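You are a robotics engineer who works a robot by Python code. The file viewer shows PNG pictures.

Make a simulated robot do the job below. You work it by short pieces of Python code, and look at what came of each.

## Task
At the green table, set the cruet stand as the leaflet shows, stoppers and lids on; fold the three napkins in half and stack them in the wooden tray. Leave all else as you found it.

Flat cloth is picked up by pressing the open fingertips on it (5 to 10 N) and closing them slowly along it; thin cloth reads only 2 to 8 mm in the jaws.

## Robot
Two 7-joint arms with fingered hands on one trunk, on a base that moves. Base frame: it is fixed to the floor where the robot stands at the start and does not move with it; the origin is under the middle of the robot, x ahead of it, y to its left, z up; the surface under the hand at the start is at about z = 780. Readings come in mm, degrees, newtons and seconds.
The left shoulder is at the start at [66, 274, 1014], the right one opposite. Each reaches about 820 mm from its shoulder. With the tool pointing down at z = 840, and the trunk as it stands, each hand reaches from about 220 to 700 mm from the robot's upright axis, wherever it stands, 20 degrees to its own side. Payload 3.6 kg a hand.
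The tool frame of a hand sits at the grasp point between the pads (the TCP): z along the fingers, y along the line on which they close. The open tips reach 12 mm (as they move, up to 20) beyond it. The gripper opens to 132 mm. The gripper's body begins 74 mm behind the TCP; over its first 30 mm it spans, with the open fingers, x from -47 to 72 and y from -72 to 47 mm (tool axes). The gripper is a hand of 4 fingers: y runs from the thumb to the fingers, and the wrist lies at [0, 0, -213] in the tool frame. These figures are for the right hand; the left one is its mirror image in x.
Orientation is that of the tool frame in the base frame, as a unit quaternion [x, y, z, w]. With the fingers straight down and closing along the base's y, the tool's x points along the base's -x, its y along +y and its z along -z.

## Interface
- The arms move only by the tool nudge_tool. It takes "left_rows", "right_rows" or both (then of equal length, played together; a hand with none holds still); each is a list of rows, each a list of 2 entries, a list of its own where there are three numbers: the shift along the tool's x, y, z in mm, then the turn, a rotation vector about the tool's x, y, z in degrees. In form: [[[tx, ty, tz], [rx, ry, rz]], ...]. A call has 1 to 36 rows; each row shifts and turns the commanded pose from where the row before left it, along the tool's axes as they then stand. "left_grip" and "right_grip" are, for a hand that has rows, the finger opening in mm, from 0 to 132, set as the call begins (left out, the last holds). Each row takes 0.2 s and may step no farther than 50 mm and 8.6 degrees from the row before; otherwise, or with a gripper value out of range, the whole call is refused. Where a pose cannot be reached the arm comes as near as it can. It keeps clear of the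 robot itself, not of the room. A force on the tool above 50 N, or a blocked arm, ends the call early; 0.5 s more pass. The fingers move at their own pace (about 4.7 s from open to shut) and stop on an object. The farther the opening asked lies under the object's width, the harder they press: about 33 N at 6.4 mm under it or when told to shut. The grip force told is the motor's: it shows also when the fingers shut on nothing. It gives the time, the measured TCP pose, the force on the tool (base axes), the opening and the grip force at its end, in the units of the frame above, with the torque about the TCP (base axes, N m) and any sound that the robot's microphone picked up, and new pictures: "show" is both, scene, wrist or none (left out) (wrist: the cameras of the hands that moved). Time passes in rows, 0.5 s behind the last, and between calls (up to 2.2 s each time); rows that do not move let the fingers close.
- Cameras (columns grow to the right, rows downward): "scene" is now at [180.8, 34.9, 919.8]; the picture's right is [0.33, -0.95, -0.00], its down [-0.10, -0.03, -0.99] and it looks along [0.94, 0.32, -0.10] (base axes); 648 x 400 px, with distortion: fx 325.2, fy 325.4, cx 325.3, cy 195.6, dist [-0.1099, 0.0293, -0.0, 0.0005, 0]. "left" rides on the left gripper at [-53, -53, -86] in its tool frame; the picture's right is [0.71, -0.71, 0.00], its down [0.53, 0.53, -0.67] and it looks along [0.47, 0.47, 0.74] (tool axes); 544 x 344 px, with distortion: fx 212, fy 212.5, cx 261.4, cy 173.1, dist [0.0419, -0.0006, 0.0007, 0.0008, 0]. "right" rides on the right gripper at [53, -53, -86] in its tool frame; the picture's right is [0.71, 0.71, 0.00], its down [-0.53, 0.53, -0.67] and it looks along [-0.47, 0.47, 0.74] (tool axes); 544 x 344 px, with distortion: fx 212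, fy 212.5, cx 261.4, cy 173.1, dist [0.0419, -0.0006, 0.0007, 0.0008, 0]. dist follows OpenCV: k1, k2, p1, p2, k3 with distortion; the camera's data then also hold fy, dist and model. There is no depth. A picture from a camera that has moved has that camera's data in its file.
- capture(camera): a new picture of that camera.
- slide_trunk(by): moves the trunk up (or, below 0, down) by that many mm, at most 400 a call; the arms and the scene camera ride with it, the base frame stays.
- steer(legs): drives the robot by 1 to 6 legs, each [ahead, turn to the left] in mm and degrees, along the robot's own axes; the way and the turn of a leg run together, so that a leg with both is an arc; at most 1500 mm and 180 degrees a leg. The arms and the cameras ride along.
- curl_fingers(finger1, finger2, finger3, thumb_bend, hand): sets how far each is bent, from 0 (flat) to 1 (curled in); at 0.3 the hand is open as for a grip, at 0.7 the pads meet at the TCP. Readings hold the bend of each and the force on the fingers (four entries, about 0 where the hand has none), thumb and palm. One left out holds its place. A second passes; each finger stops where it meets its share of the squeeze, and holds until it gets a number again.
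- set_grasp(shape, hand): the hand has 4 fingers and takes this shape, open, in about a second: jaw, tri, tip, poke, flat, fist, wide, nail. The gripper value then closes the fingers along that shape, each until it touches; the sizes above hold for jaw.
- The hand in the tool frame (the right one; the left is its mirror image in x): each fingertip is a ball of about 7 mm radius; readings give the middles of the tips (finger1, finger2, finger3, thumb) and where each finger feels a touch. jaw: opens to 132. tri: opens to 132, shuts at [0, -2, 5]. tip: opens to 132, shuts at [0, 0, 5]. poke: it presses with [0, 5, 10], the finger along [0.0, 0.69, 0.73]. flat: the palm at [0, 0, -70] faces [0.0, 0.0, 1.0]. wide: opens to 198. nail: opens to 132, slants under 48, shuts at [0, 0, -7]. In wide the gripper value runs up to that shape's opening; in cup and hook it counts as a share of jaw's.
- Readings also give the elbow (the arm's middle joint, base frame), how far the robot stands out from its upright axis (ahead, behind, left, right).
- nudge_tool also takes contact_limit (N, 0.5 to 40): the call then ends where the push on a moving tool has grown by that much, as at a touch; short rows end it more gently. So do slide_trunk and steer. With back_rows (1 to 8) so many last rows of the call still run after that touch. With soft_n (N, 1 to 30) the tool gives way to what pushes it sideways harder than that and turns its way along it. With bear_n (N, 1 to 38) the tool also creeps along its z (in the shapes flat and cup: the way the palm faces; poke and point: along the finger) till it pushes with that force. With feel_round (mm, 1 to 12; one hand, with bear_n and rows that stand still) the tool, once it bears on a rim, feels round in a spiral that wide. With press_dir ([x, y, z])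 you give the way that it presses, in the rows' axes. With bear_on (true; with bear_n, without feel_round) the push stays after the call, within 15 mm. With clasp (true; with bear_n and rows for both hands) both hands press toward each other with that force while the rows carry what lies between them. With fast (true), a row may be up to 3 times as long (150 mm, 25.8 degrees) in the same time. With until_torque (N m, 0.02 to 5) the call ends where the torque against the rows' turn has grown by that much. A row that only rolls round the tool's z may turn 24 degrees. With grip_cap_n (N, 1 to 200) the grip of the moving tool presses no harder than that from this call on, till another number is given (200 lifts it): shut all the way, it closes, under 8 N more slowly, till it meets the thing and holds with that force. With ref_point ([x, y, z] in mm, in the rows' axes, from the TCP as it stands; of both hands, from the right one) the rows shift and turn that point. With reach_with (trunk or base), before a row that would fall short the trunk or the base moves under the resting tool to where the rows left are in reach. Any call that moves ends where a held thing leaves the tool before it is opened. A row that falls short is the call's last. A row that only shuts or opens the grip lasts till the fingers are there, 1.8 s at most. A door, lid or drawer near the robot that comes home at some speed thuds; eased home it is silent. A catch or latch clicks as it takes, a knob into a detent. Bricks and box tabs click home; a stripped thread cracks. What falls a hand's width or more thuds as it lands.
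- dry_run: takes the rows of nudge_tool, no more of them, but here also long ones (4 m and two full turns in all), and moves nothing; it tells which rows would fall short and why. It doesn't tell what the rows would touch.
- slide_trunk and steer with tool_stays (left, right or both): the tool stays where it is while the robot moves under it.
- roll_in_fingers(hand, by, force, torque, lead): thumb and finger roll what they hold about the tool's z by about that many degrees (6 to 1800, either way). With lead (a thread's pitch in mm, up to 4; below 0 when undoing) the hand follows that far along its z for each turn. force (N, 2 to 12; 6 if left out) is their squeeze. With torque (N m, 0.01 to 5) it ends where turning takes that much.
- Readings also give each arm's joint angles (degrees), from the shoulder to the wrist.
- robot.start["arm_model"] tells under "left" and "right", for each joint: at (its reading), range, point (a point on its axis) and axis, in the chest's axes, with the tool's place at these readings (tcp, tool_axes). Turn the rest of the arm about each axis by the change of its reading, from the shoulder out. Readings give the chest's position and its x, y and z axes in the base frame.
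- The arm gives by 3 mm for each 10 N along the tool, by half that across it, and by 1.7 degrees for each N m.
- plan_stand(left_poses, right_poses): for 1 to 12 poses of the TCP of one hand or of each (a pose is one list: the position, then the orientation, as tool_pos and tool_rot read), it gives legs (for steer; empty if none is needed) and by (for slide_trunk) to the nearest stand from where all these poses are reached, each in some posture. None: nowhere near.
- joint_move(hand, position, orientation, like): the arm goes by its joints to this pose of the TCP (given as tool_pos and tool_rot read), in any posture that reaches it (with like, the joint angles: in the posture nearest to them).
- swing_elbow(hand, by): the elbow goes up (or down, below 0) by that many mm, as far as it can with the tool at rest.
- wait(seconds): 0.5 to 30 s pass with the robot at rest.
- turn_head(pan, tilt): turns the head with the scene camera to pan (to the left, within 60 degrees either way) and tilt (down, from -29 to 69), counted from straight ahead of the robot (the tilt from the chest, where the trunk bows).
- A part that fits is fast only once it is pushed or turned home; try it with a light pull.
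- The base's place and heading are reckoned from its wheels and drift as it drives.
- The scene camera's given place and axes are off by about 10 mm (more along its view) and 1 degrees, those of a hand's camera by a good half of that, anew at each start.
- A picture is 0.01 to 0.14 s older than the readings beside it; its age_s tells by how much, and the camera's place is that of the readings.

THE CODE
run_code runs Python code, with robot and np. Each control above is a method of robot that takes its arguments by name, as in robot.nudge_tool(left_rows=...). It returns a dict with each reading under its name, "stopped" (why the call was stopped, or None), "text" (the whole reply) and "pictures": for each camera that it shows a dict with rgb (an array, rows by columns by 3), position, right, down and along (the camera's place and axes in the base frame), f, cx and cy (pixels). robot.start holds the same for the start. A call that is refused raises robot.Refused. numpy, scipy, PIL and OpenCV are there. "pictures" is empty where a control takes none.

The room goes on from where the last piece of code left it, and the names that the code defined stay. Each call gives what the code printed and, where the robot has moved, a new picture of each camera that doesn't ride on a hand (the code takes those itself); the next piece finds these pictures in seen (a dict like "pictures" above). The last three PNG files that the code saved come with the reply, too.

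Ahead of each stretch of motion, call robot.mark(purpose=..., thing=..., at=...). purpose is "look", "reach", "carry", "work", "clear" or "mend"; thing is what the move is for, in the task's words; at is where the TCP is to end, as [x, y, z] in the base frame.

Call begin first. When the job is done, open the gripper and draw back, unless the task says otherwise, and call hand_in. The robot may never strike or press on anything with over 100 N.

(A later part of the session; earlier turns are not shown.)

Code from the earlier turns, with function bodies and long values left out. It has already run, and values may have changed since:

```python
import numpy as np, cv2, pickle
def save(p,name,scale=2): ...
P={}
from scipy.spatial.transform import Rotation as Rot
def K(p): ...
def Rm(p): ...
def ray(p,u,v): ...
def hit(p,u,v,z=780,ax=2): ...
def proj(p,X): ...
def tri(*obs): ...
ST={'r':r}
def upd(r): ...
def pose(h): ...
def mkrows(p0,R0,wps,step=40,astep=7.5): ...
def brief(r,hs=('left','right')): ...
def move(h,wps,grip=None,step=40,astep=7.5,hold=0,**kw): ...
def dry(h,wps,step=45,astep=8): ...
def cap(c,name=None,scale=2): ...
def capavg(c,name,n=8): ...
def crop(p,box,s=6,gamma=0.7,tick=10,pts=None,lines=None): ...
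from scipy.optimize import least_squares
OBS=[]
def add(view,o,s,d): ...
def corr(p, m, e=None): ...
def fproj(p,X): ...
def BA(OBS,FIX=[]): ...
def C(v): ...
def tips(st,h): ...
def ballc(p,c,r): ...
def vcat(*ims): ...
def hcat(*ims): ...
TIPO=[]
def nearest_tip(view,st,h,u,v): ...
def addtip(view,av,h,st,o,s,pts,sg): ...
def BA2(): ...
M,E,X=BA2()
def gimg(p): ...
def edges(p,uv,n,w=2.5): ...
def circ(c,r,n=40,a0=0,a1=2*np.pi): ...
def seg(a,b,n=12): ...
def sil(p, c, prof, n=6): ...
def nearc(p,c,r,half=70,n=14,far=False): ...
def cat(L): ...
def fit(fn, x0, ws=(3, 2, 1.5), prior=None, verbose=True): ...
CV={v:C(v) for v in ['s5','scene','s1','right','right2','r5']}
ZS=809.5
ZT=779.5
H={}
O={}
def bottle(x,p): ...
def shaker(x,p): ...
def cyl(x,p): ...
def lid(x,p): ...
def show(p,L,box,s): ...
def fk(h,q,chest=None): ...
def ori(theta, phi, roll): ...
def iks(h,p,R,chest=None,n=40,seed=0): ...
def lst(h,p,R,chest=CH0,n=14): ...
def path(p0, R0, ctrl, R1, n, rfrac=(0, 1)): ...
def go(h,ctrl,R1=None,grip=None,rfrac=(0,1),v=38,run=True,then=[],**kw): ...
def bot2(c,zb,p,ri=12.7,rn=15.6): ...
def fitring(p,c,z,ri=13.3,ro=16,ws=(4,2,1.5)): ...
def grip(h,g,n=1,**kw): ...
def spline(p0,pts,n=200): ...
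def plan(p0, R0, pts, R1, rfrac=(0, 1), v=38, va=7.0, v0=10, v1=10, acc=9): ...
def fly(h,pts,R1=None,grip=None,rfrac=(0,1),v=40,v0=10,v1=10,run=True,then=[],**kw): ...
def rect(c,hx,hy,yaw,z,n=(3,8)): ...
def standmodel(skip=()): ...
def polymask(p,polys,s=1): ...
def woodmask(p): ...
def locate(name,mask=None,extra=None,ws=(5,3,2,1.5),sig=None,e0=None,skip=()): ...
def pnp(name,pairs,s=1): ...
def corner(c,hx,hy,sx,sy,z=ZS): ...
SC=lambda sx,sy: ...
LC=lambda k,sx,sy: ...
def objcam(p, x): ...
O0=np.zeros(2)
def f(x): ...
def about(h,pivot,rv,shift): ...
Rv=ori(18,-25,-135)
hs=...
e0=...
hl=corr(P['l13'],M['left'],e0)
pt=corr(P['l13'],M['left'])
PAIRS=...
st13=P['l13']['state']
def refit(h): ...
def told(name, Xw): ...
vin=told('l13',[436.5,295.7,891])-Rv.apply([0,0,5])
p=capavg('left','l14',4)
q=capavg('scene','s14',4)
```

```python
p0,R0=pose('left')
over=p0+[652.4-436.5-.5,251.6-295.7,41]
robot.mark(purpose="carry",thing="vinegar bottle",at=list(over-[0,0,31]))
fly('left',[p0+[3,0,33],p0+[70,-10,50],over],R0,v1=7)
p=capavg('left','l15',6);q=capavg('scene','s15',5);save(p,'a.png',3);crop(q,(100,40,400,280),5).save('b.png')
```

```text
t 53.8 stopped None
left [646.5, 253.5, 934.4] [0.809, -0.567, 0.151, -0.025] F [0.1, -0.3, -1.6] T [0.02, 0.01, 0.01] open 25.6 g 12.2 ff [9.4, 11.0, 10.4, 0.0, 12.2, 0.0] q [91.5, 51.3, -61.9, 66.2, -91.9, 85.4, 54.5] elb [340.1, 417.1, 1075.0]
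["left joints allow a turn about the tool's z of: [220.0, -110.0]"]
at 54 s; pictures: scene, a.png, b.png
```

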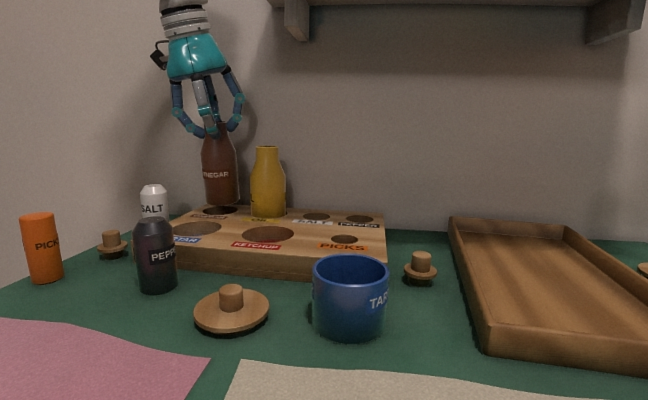

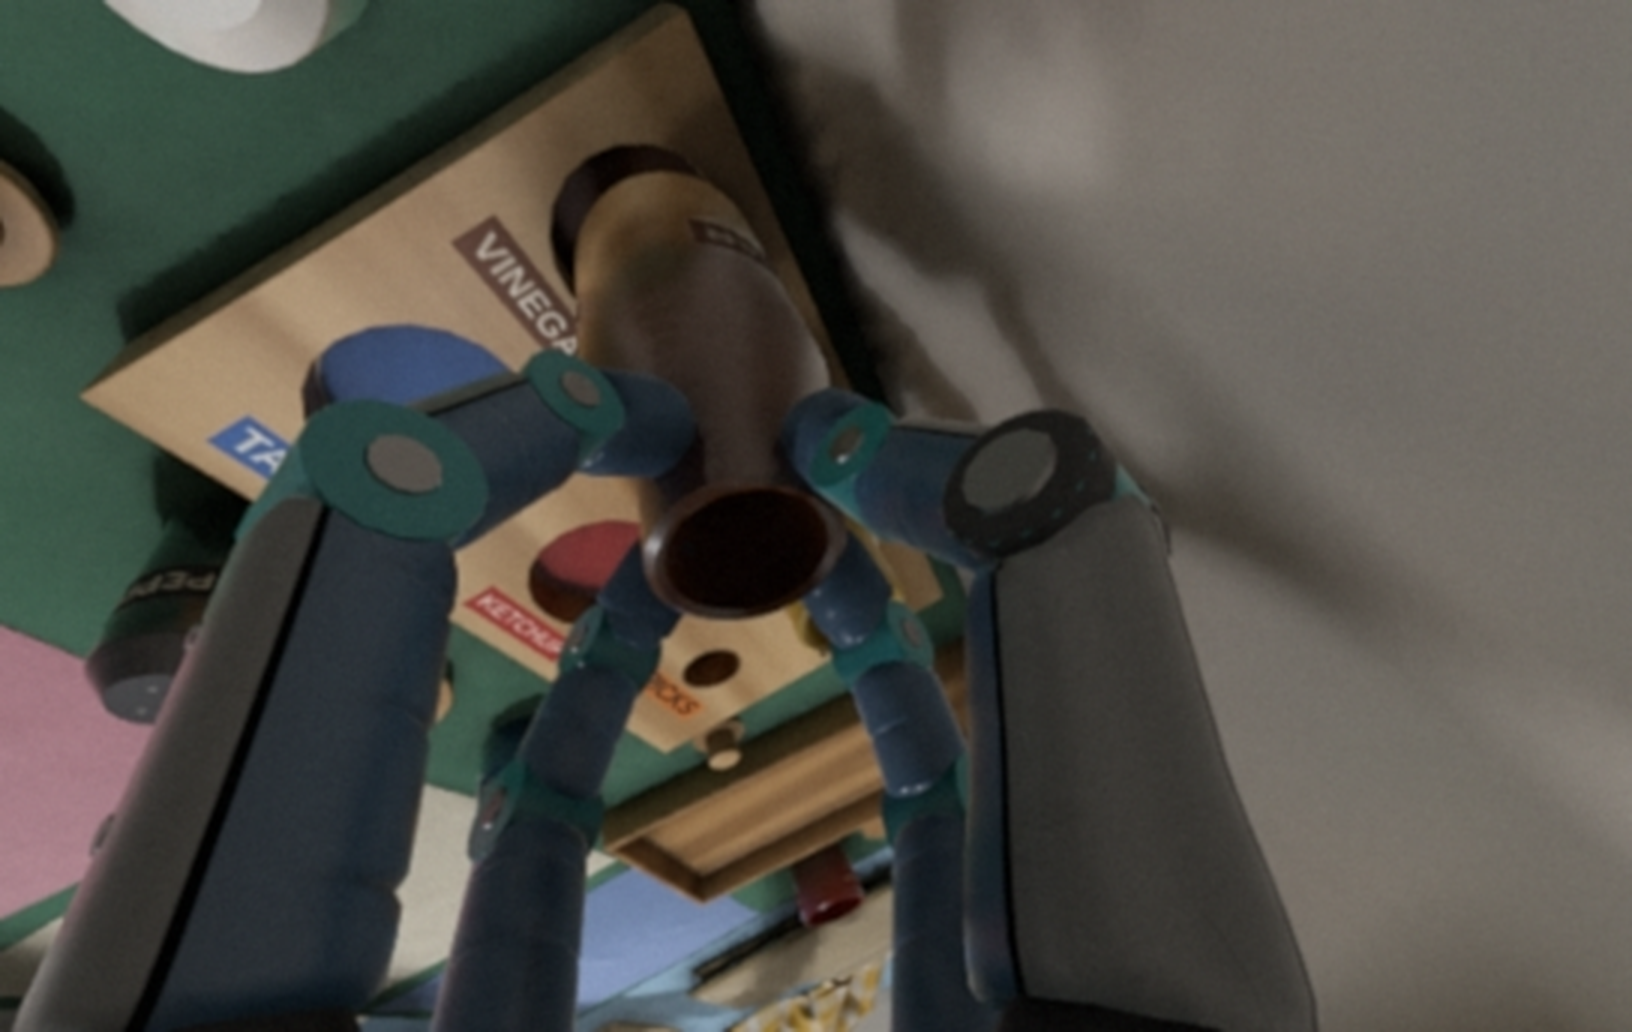

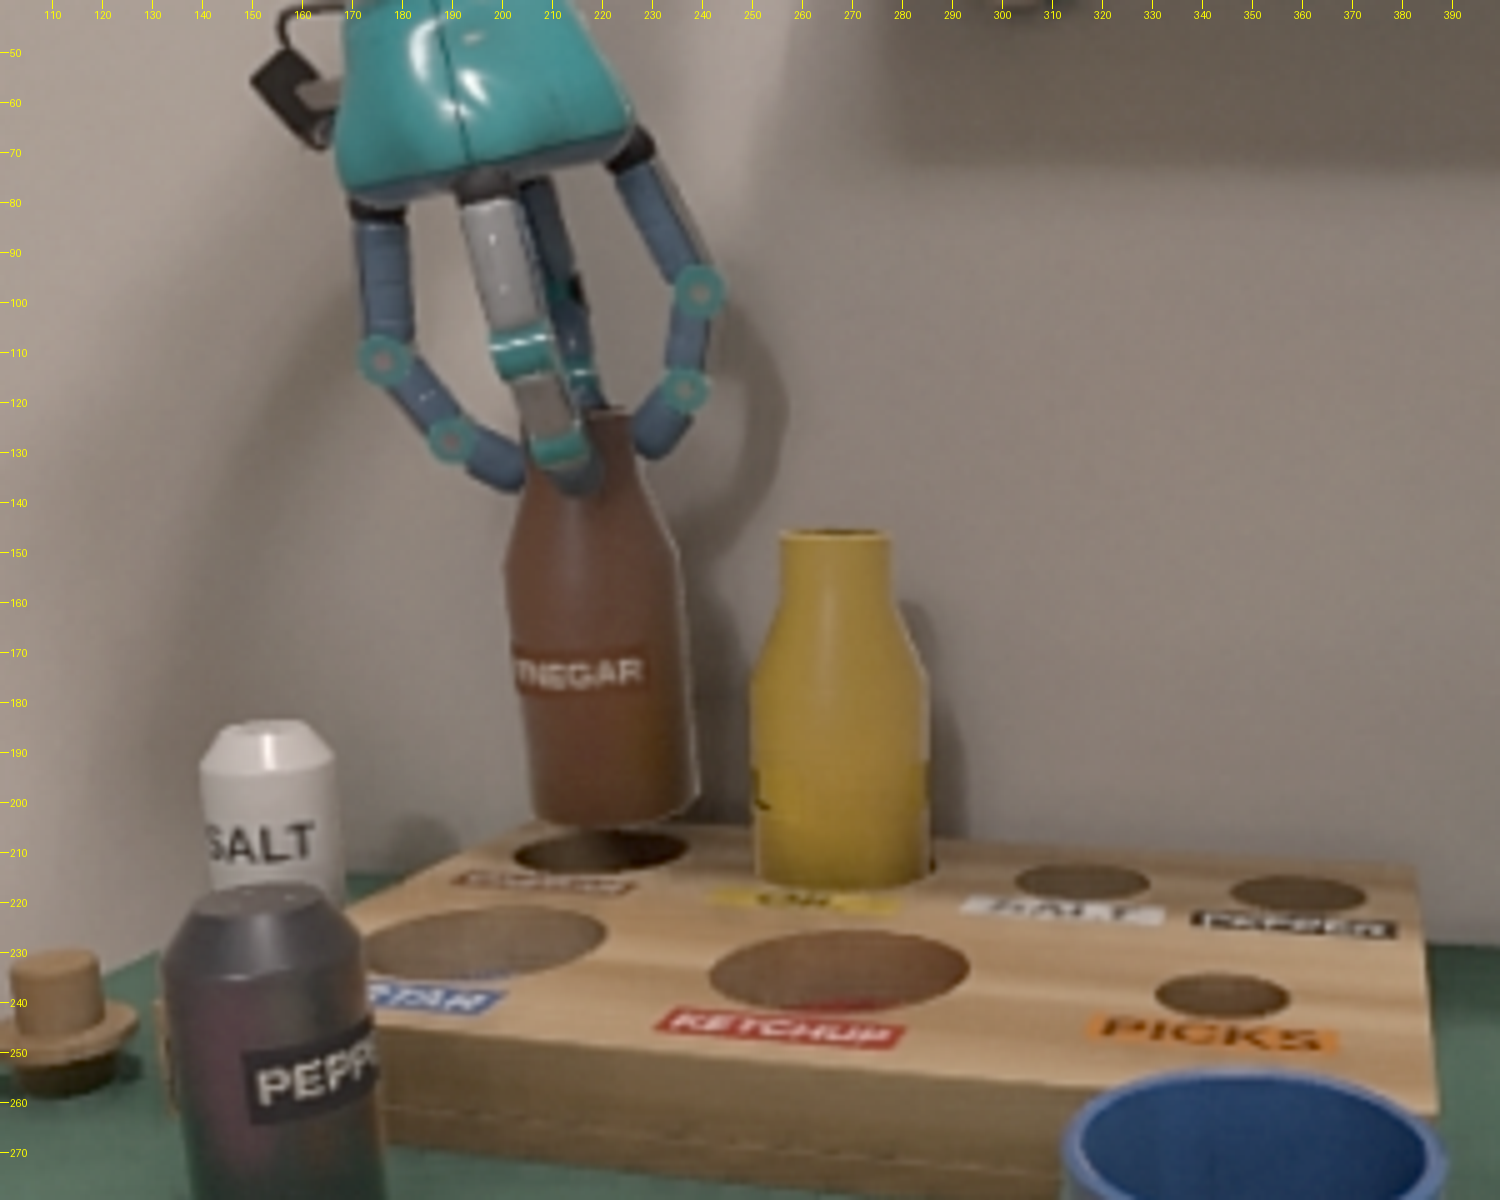

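```python
def setpairs(name,L,s):
    PAIRS[name]=[(np.array(a,float),(np.array(b)+.5)/s-.5) for a,b in L];return pnp(name,L,s)
e0=setpairs('l15',[(SC(-1,1),(81,398)),(SC(-1,-1),(667,753)),(SC(1,-1),(941,598)),([521.4,-36,812.4],(724,760)),(LC('V',1,1),(494,215)),(LC('V',-1,1),(451,243)),(LC('T',1,1),(250,415)),(LC('T',-1,1),(207,440)),(LC('K',1,1),(489,587)),(LC('K',-1,1),(463,604)),([*H['hI'][:2],ZS],(711,668))],3)
FM=[[(0,1032),(230,520),(300,400),(520,340),(570,330),(565,200),(640,160),(740,180),(850,390),(1130,400),(1330,1032),(880,1032),(830,660),(780,620),(680,620),(610,850),(570,1032)]]
hl=locate('l15',polymask(P['l15'],FM,3),e0=e0,ws=(2,1.5),skip=('hO','hS','hP','O','S','P'))
SM=[[(740,400),(865,400),(865,660),(740,660)],[(390,540),(525,540),(540,890),(390,890)],[(930,750),(1175,750),(1175,1030),(930,1030)]]
hs=locate('s15',polymask(P['s15'],SM+[[(600,400),(725,400),(725,618),(600,618)]],3),ws=(2,1.5))
for q in(hl,hs):q.pop('mask',None)
hv=fit(lambda x:[(hl,*nearc(hl,[x[0],x[1],x[2]],26.5,70,24)),(hs,*circ([x[0],x[1],x[2]],26.5,40))],[*H['hV'][:2],ZS],ws=(2,1.5))
def f(x):
    a,b=objcam(hl,x),objcam(hs,x)
    return [(a,*cat([nearc(a,[0,0,0],25,70,24),circ([0,0,120.5],13.2,30)])),(b,*cat(sil(b,O0,[(3,25,74,25)],20)+[nearc(b,[0,0,0],25,60,16)]))]
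m=hit(hl,745/3-.33,550/3-.33,944);print(m)
x=fit(f,[653,248,823.5,0,0],ws=(4,3,2,1.5),prior=np.array([5,5,5,3,3]))
F=f(x);hcat(show(F[0][0],[F[0][1]],(170,30,300,220),5),show(F[1][0],[F[1][1]],(180,110,260,220),9)).save('a.png')
show(hl,[hl['model_pts']],(0,0,400,300),4).save('b.png')
```

```text
pnp [ 4.62 -0.72  5.17 -0.19 -0.19 -0.33] [-1.45  0.26 -1.53  0.3   0.7  -0.21 -0.25  0.32 -0.41  0.49  0.3  -0.36 -0.26  0.52  1.69 -0.18  1.55 -0.97  0.01 -1.   -0.18  0.92]
fit [ 5.13 -0.75  1.97 -0.49  0.24 -0.36] n 165 med 0.24
fit [ 0.33  0.29 -0.93 -0.04 -0.08 -0.05] n 409 med 0.17
fit [652.51 251.91 809.43] n 63 med 0.16
[648.06 253.3  944.  ]
fit [655.49 249.04 825.15  -1.43  -2.33] n 108 med 0.36
at 54 s; pictures: a.png, b.png
```

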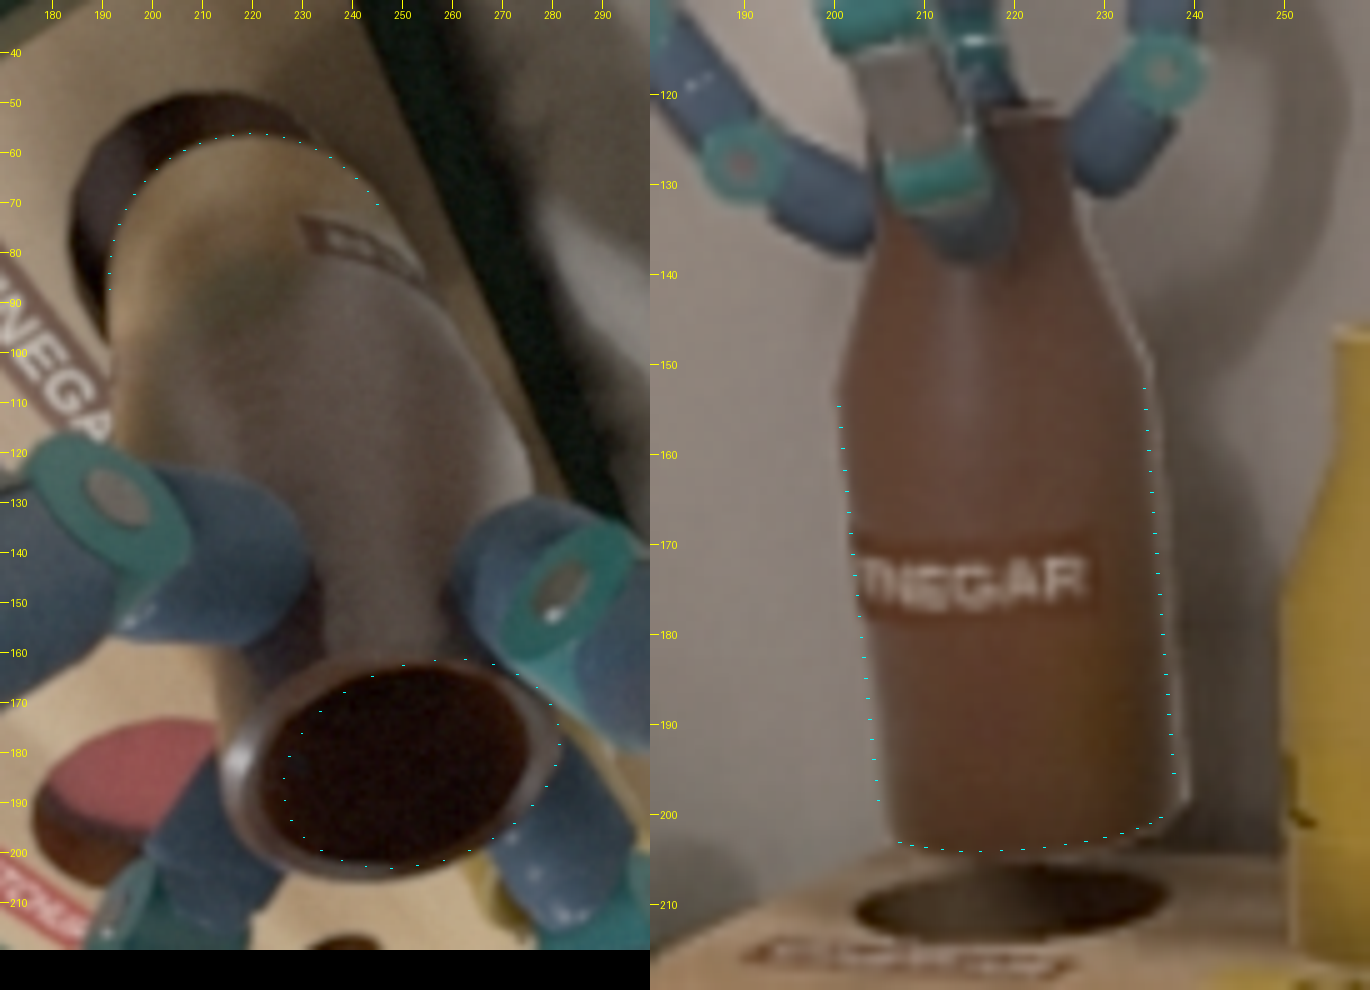

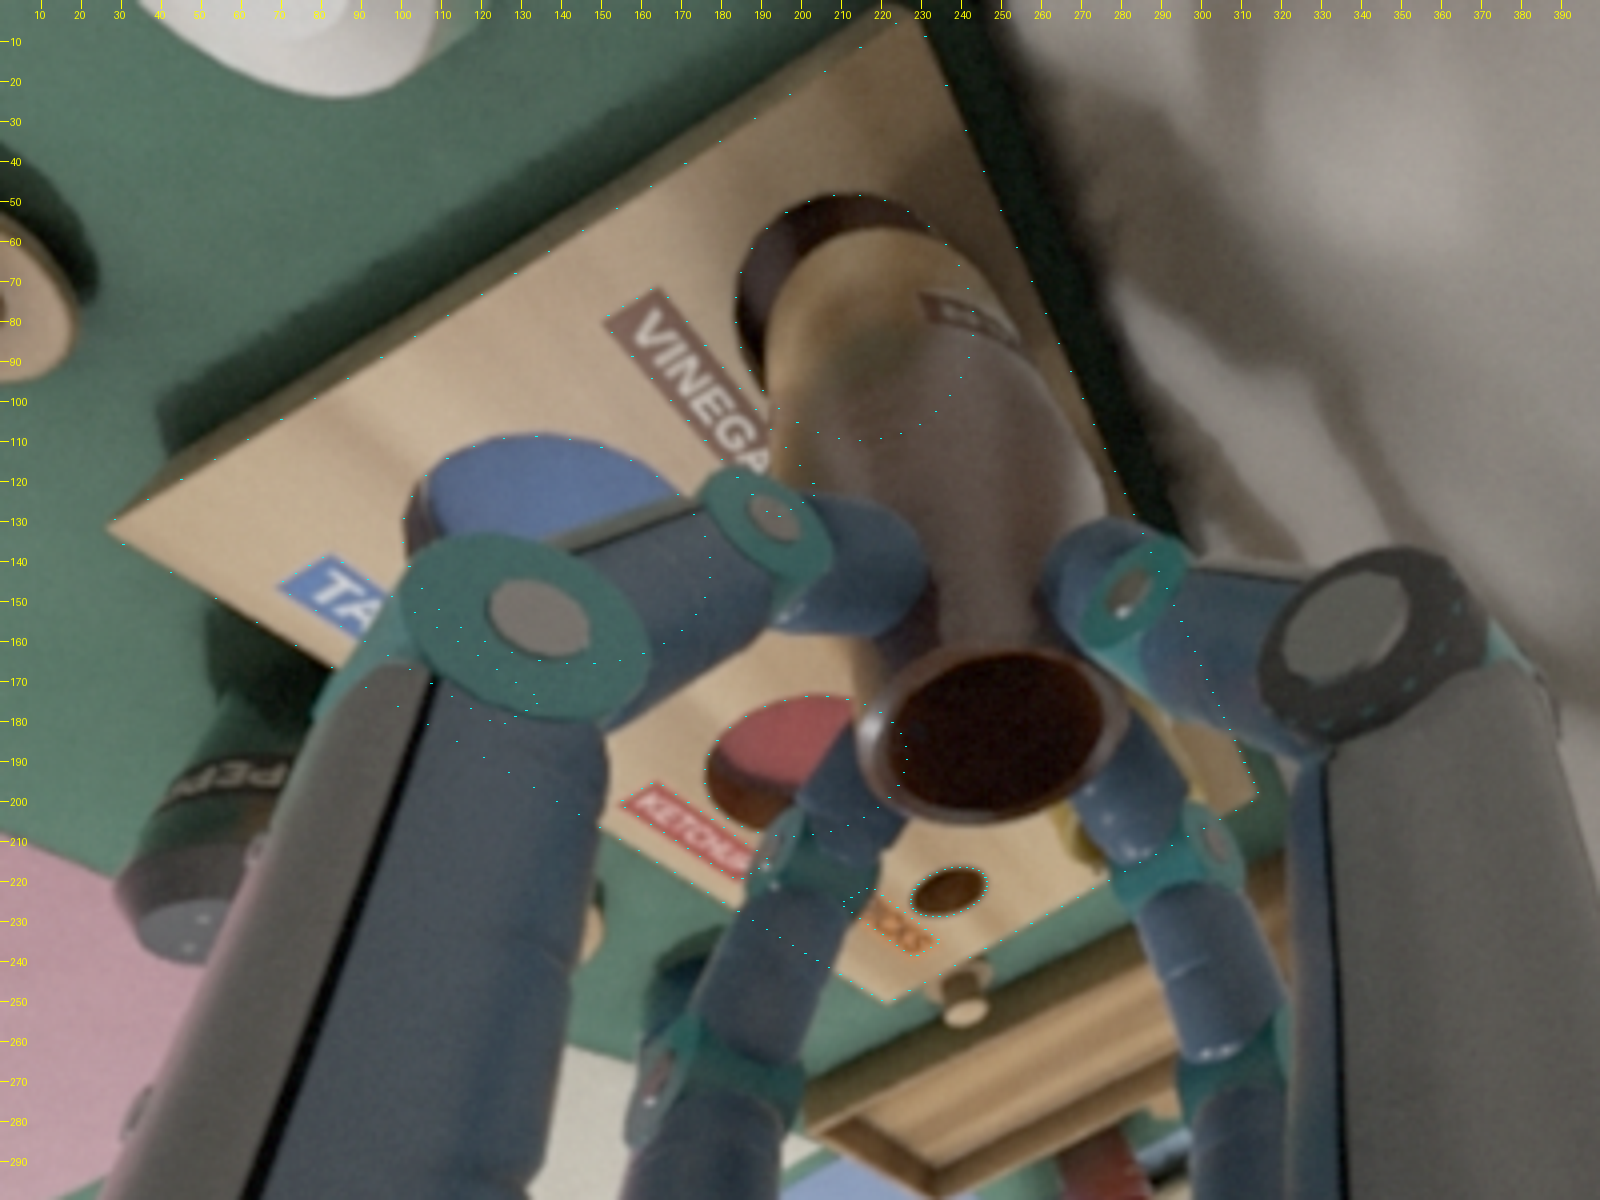

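```python
foot=told('l15',[655.6,248.7,825.1])
p1,R1=about('left',foot,[2.2,3.2,0],[-3.1,3.1,-7])
robot.mark(purpose="carry",thing="vinegar bottle",at=list(p1-[0,0,29]))
r=move('left',[(p1,R1,4),(p1-[0,0,33],R1,4)],contact_limit=5)
p=capavg('left','l16',3);q=capavg('scene','s16',3);hcat(crop(p,(140,20,330,240),4),crop(q,(160,90,310,240),6)).save('a.png')
```

```text
t 56.6 stopped stopped in row 11 (left hand): the force on the tool changed by as much as was asked; the commanded pose now lies on the row's line, as far along as the tool got
left [649.9, 252.4, 900.6] [0.812, -0.571, 0.118, -0.028] F [0.4, 0.1, -0.4] T [0.01, 0.03, 0.0] open 25.6 g 12.0 ff [11.0, 11.8, 10.3, 0.1, 12.2, 0.0] q [90.5, 47.9, -64.2, 62.2, -93.0, 85.7, 53.1] elb [348.1, 402.8, 1063.1]
["left joints allow a turn about the tool's z of: [220.0, -120.0]", "stopped in row 11 (left hand): the force on the tool changed by as much as was asked; the commanded pose now lies on the row's line, as far along as the tool got"]
at 57 s; pictures: scene, a.png
```

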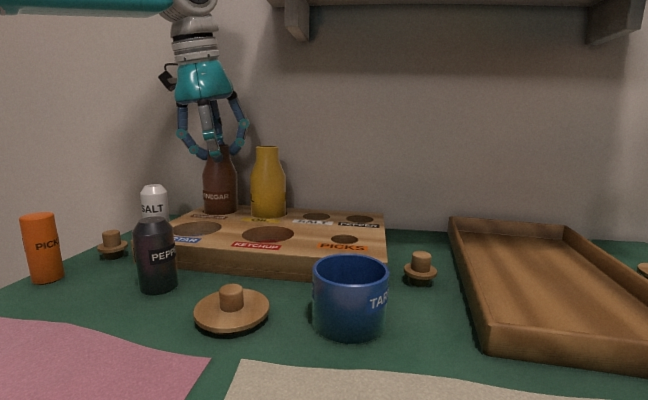

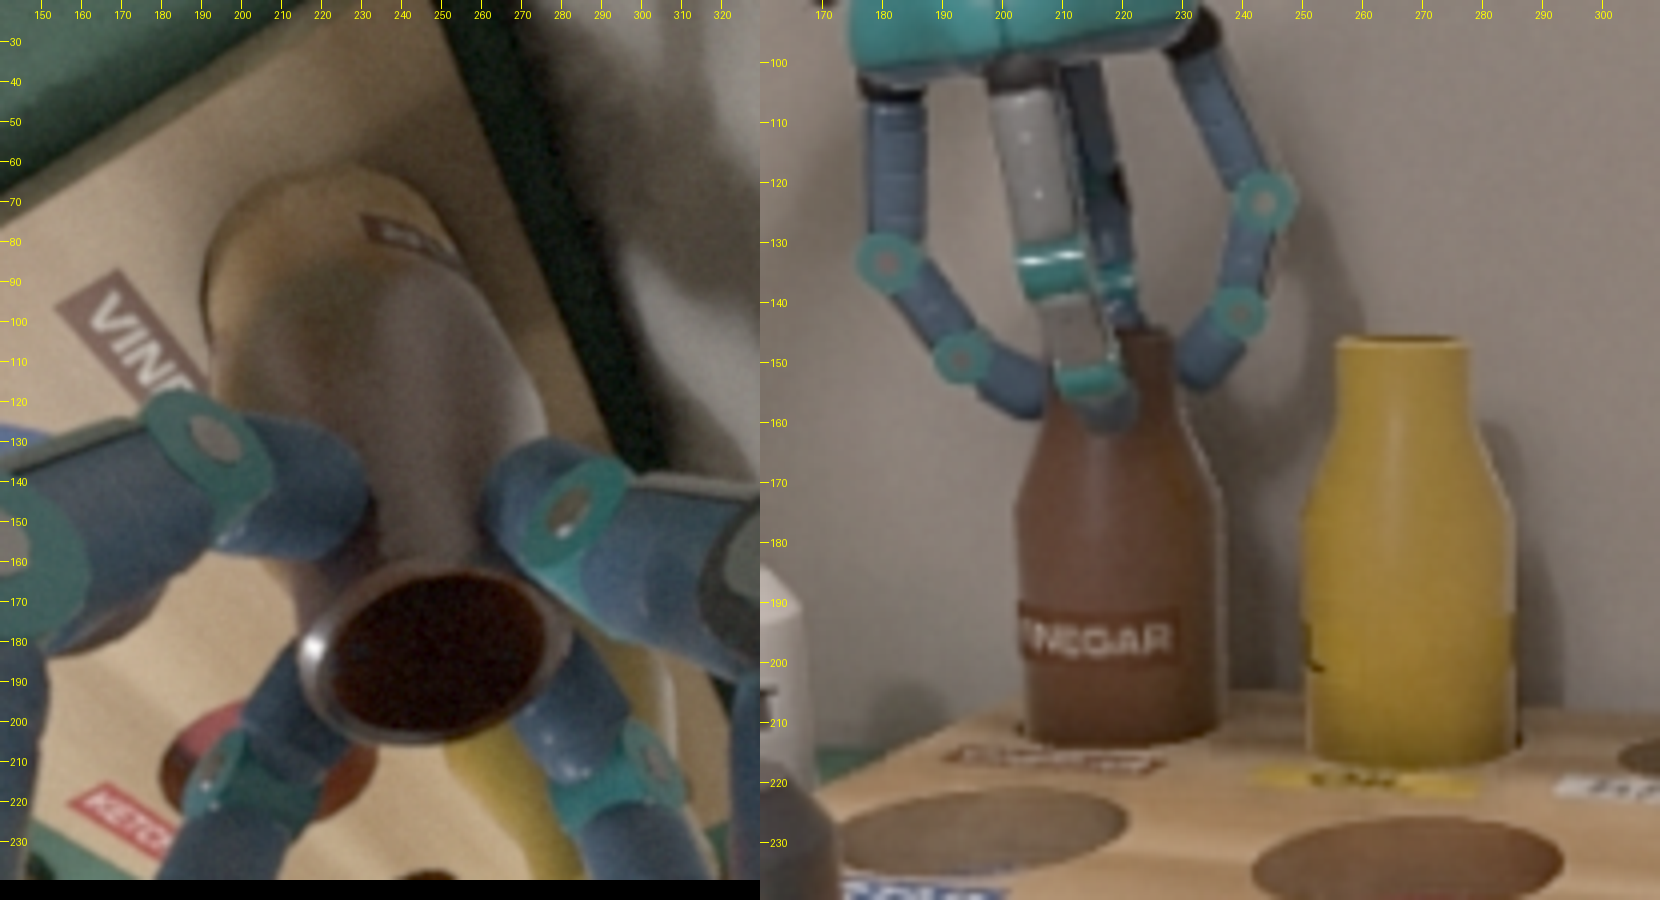

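```python
hr=C('r10')
O['st2']=fit(lambda x:[(q,*lid(np.r_[x[:2],17.2,x[2],9.5,x[2]+16.6],q)) for q in[hs,CV['right2'],hr]],[514.5,331,796],ws=(3,2,1.5))
Rs=ori(15,-55,-180)
robot.mark(purpose="clear",thing="vinegar bottle",at=[640,256,945])
r=grip('left',48,n=3)
p0,R0=pose('left')
s2=np.array([O['st2'][0]-3,O['st2'][1]+1,805-3.])-Rs.apply([0,0,5]);pre=s2-Rs.apply([0,0,50])
robot.mark(purpose="reach",thing="stopper",at=list(s2))
pts=[p0-R0.apply([0,0,38]),[585,290,935],pre-Rs.apply([0,0,35]),pre]
if r['left_opening']>42: fly('left',pts,Rs,rfrac=(.2,.85))
p=capavg('left','l17',6);q=capavg('scene','s17',5);save(p,'a.png',3);crop(q,(0,60,300,300),5).save('b.png')
```

```text
fit [516.13 333.86 795.09] n 161 med 0.17
t 58.2 stopped None
left [650.3, 252.8, 900.3] [0.812, -0.571, 0.118, -0.028] F [0.4, -0.2, -0.4] T [0.03, 0.06, -0.01] open 48.3 g 0.2 ff [0.0, 0.0, 0.1, 0.1, 0.0, 0.0] q [90.4, 47.9, -64.2, 62.1, -93.0, 85.6, 53.0] elb [348.1, 402.8, 1063.1]
["left joints allow a turn about the tool's z of: [220.0, -120.0]"]
[[-29.0, -0.7, 4.6], [-0.1, 30.8, 4.6], [29.2, -0.5, 5.5], [0.0, -30.3, 5.0]] [0.56, 0.55, 0.56, 0.55]
t 60.6 stopped None
left [504.7, 346.4, 855.0] [0.88, -0.456, 0.116, 0.062] F [-0.1, -0.6, -0.3] T [0.07, -0.02, 0.02] open 48.3 g 0.0 ff [0.0, 0.0, 0.1, 0.0, 0.0, 0.0] q [69.9, 79.3, -56.8, 100.6, -81.2, 77.5, 72.2] elb [225.8, 543.8, 1051.0]
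["left joints allow a turn about the tool's z of: [240.0, -100.0]"]
at 61 s; pictures: scene, a.png, b.png
```

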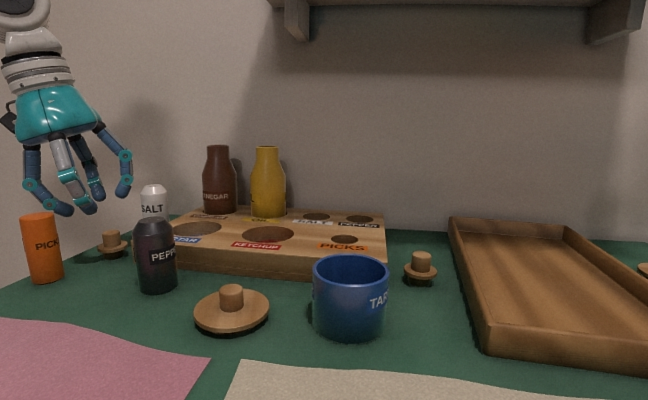

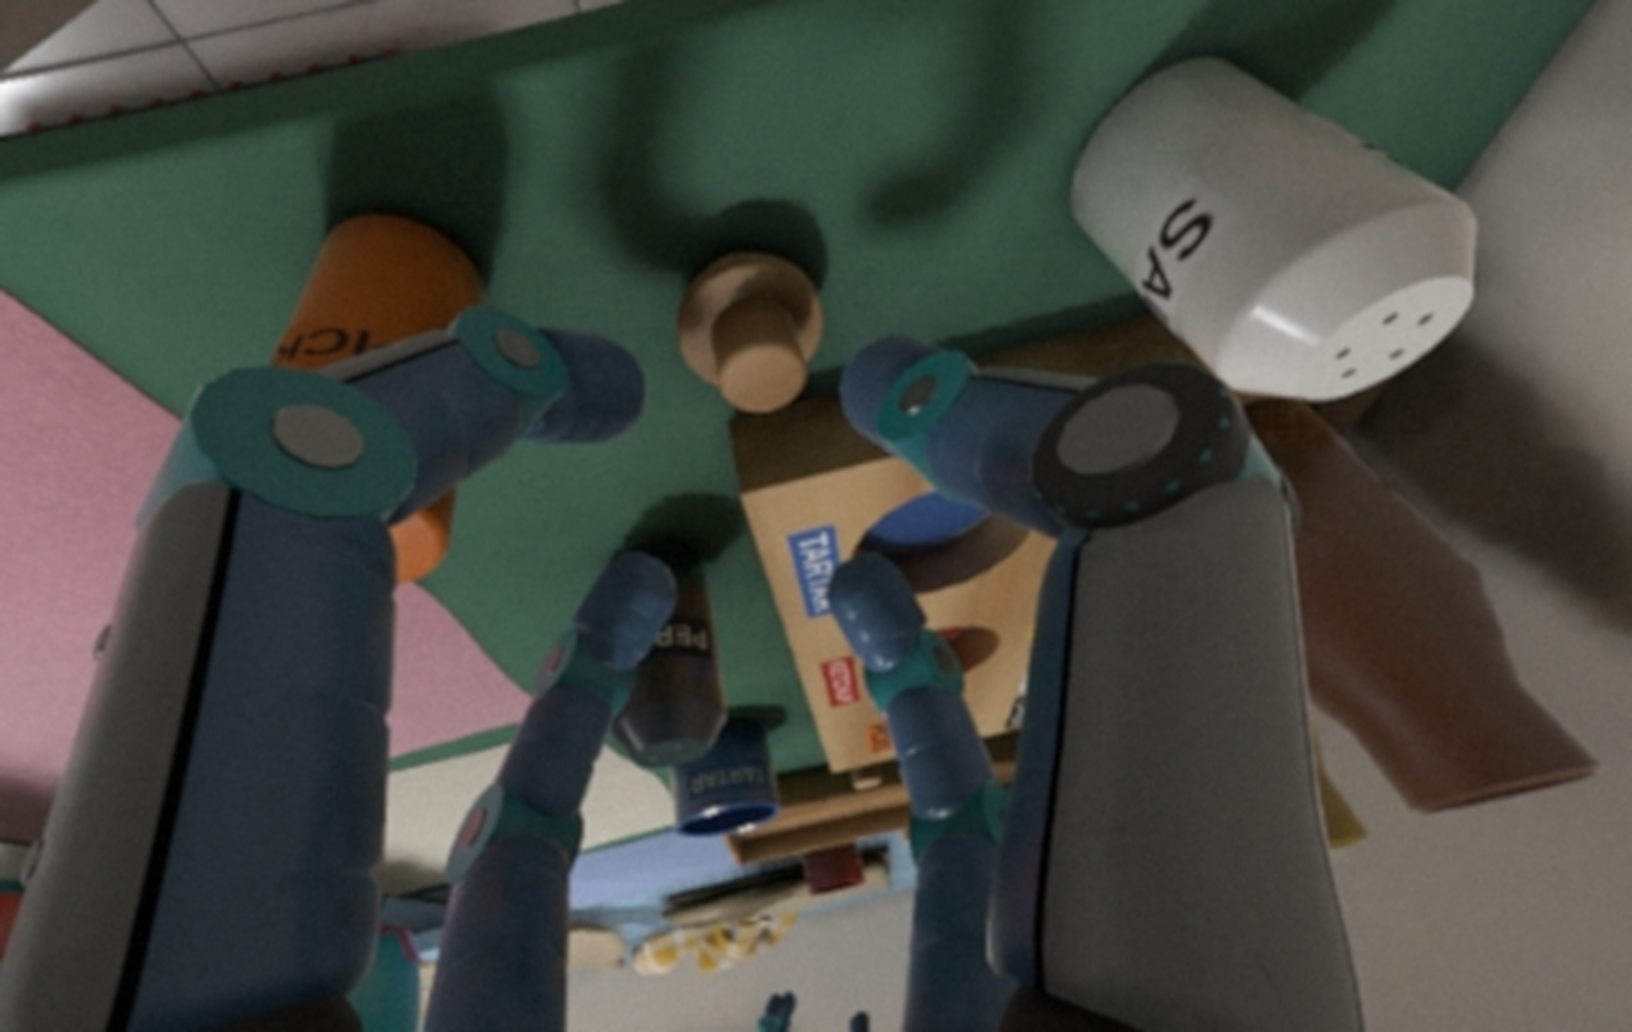

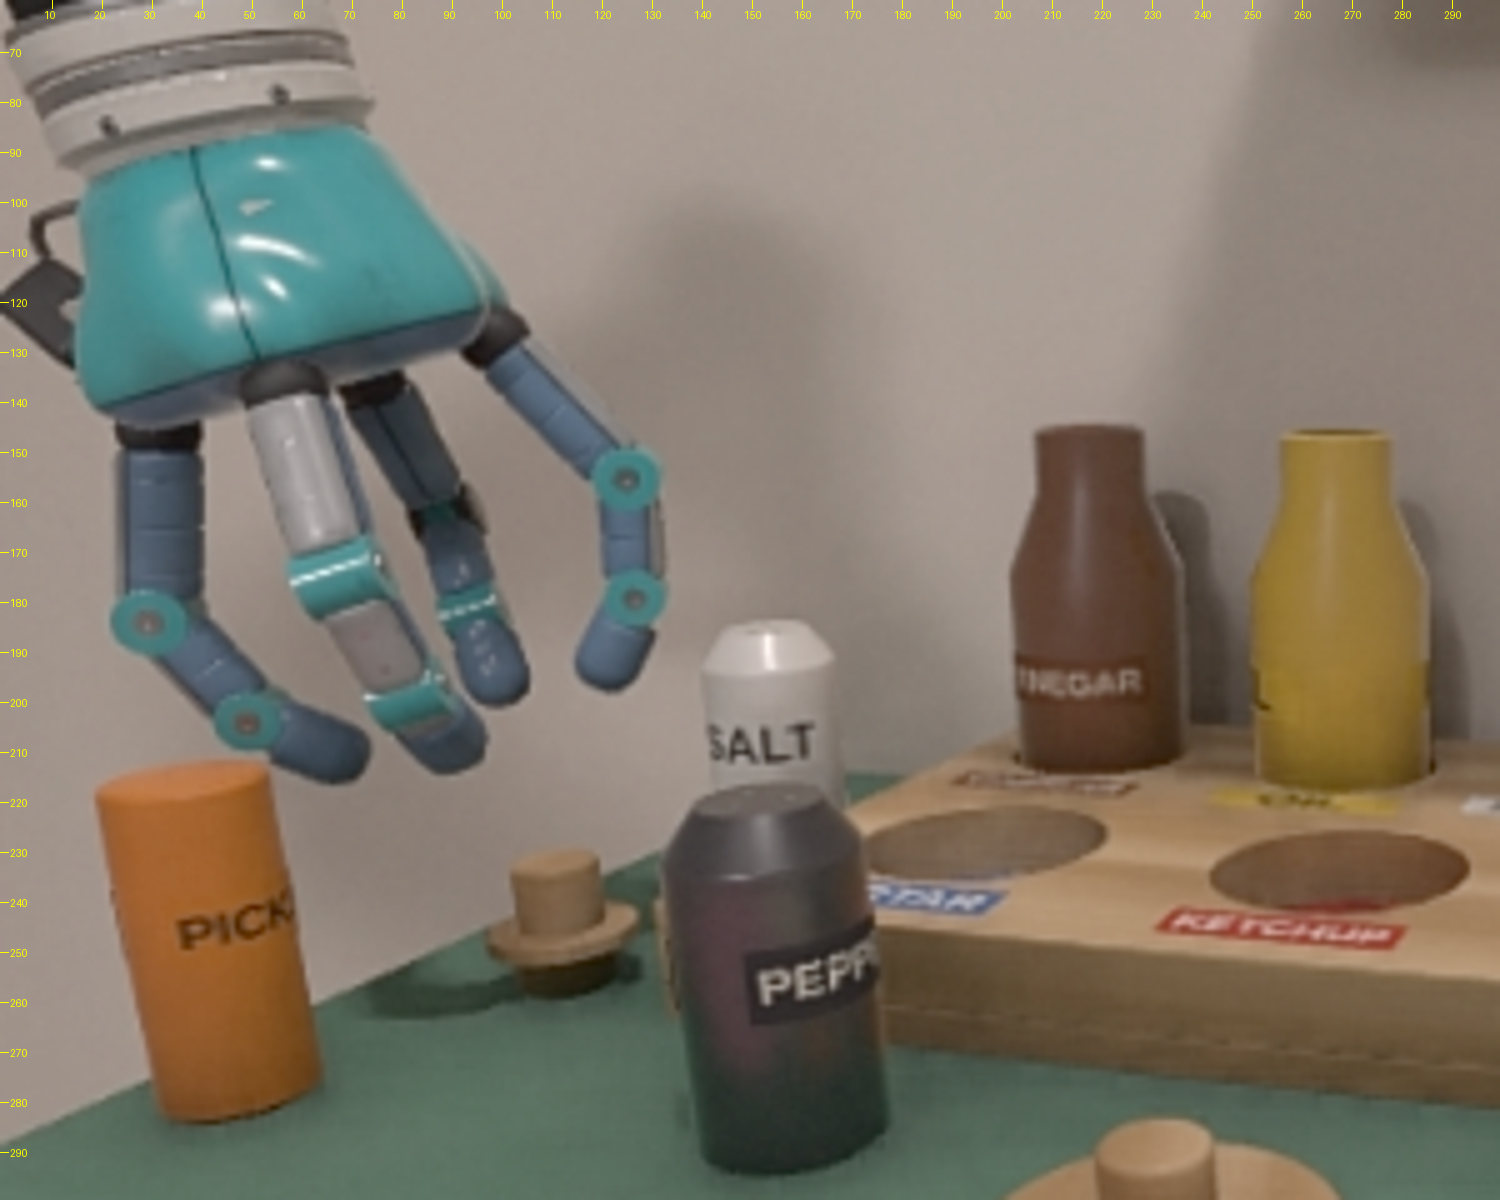

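```python
SM2=SM+[[(600,400),(725,400),(725,650),(600,650)]]
hs=locate('s17',polymask(P['s17'],SM2,3),ws=(2,1.5));hs.pop('mask')
e0=setpairs('l17',[(SC(-1,1),(741,492)),(SC(-1,-1),(834,772)),(np.r_[SC(-1,1)[:2],ZT],(727,424)),(LC('T',1,1),(833,526)),(LC('T',-1,1),(789,535)),(LC('T',-1,-1),(808,617)),(LC('K',-1,1),(820,661)),(LC('K',-1,-1),(832,706)),([616,340.8,851.7],(1381,339)),([652.8,251.4,910],(1510,788))],3)
st=P['l17']['state'];tp=np.array(st['left_tool_pos']);tR=Rot.from_quat(st['left_tool_rot'])
D=lambda U,V:(np.array([U,V])+.5)/3-.5
def f(x):
    m=np.r_[x[:3],M['left'][3:]];e=x[3:9];c=corr(P['l17'],m,e);o=corr(P['l17'],m)['position'];Re=Rot.from_rotvec(np.radians(e[3:]))
    W=lambda q:o+e[:3]+Re.apply(tp+tR.apply(q)-o)
    r=[]
    for Xw,uv in PAIRS['l17']:r+=list((fproj(c,Xw)[0]-uv)/.8)
    for (rho,z,w),obs,so in((x[9:12],[(517,347),(919,395),(556,660),(945,658)],[(49,204),(126.3,179.5)]),(x[12:15],[(318,435),(1118,428),(473,823),None],[(29,183.5),(125,155.5)])):
        for q,ob in zip([(-rho,-w,z),(-w,-rho,z),(-w,rho,z),(rho,-w,z)],obs):
            if ob:r+=list((fproj(c,W(q))[0]-D(*ob))/1.)
        for q,ob in zip([(-rho,w,z),(rho,w,z)],so):r+=list((fproj(hs,W(q))[0]-ob)/.5)
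    T=np.array(st['left_fingertips'])
    for i,ob in((0,(66.3,209.3)),(2,(121.3,191.3)),(1,(89.5,207)),(3,(98.7,194.2))):r+=list((fproj(hs,W(T[i]))[0]-ob)/.8)
    r+=list((x[:3]-M['left'][:3])/3)+list(e/np.array([4,4,4,.4,.4,.4]));return np.array(r)
s=least_squares(f,np.r_[M['left'][:3],e0,43,-9,9,50,-38,9],loss='soft_l1');print(s.x,s.cost);print(s.fun.round(1))
```

```text
fit [ 0.31  0.3  -0.91 -0.03 -0.09 -0.05] n 374 med 0.18
pnp [ 1.86 -1.77  1.79 -0.35 -0.94 -0.15] [-1.01  0.71 -1.27  1.04 -1.92 -3.59  1.04 -2.27  0.58 -0.96  1.49  0.17  0.79  0.65  0.31  0.74 -1.12  3.13  1.63 -0.88]
[  6.79  -2.34   8.39   1.13  -3.22   2.96  -0.13  -0.58  -0.04  42.75  -8.28   7.14  51.66 -35.12   7.42] 50.41169892890512
[ -0.6  -0.3  -1.1   1.1  -1.   -3.4   0.8  -2.2   0.5  -1.3   1.1  -0.2   0.5   0.3   0.1   0.6  -1.4   2.3   0.8   0.2   1.6   0.8   9.2 -14.7   0.2  -0.4
   0.2   0.3   0.3   0.1  -0.4  -0.6  -0.8  -1.9  -5.8   1.2   0.6   1.8  -0.1   2.1  -0.   -0.2   3.2  -1.   -1.9   1.4  -0.3  -1.1   0.2   1.3   0.3  -0.3
  -0.3   0.3  -0.8   0.7  -0.3  -1.5  -0.1]
at 61 s; pictures: none, as the robot has not moved
```

```python
M['left'][:3]=s.x[:3];E['l17']=s.x[3:9];hl=C('l17');gimg(hl)
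a=hit(hl,*D(761,375),812);print(a)
x=fit(lambda x:[(q,*lid(np.r_[x[:2],17.2,x[2],9.5,x[2]+16.6],q)) for q in[hl,hs]],[a[0],a[1],795.5],ws=(3,2,1.5))
pt=corr(P['l17'],M['left']);gimg(pt)
y=fit(lambda x:[(pt,*lid(np.r_[x[:2],17.2,x[2],9.5,x[2]+16.6],pt))],told('l17',x),ws=(2,1.5),prior=np.array([5,5,1.]))
print(told('l17',x))
hcat(show(pt,[lid(np.r_[y[:2],17.2,y[2],9.5,y[2]+16.6],pt)[0]],(210,70,290,150),8),show(hs,[lid(np.r_[x[:2],17.2,x[2],9.5,x[2]+16.6],hs)[0]],(90,220,135,265),14)).save('b.png')
s2=np.array([y[0],y[1],y[2]+9.5])-Rs.apply([0,0,5]);print(s2)
robot.mark(purpose="reach",thing="stopper",at=list(s2))
fly('left',[s2-Rs.apply([0,0,22]),s2],Rs,v=18,v1=5)
p=capavg('left','l18',4);q=capavg('scene','s18',4);hcat(crop(p,(150,80,350,250),5),crop(q,(50,180,170,280),8)).save('a.png')
```

```text
[514.93 333.87 812.  ]
fit [515.25 332.72 795.53] n 101 med 0.24
fit [512.97 337.21 793.6 ] n 53 med 0.22
[512.91 336.23 792.34]
[512.23 338.27 807.93]
t 61.7 stopped None
left [511.6, 337.6, 808.0] [0.881, -0.456, 0.115, 0.062] F [-0.2, -0.5, 0.0] T [0.07, -0.01, 0.01] open 48.3 g 0.1 ff [0.1, 0.1, 0.0, 0.0, 0.0, 0.1] q [66.4, 75.8, -58.9, 99.6, -85.5, 73.0, 72.7] elb [235.8, 539.0, 1028.9]
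["left joints allow a turn about the tool's z of: [240.0, -100.0]"]
at 62 s; pictures: scene, b.png, a.png
```

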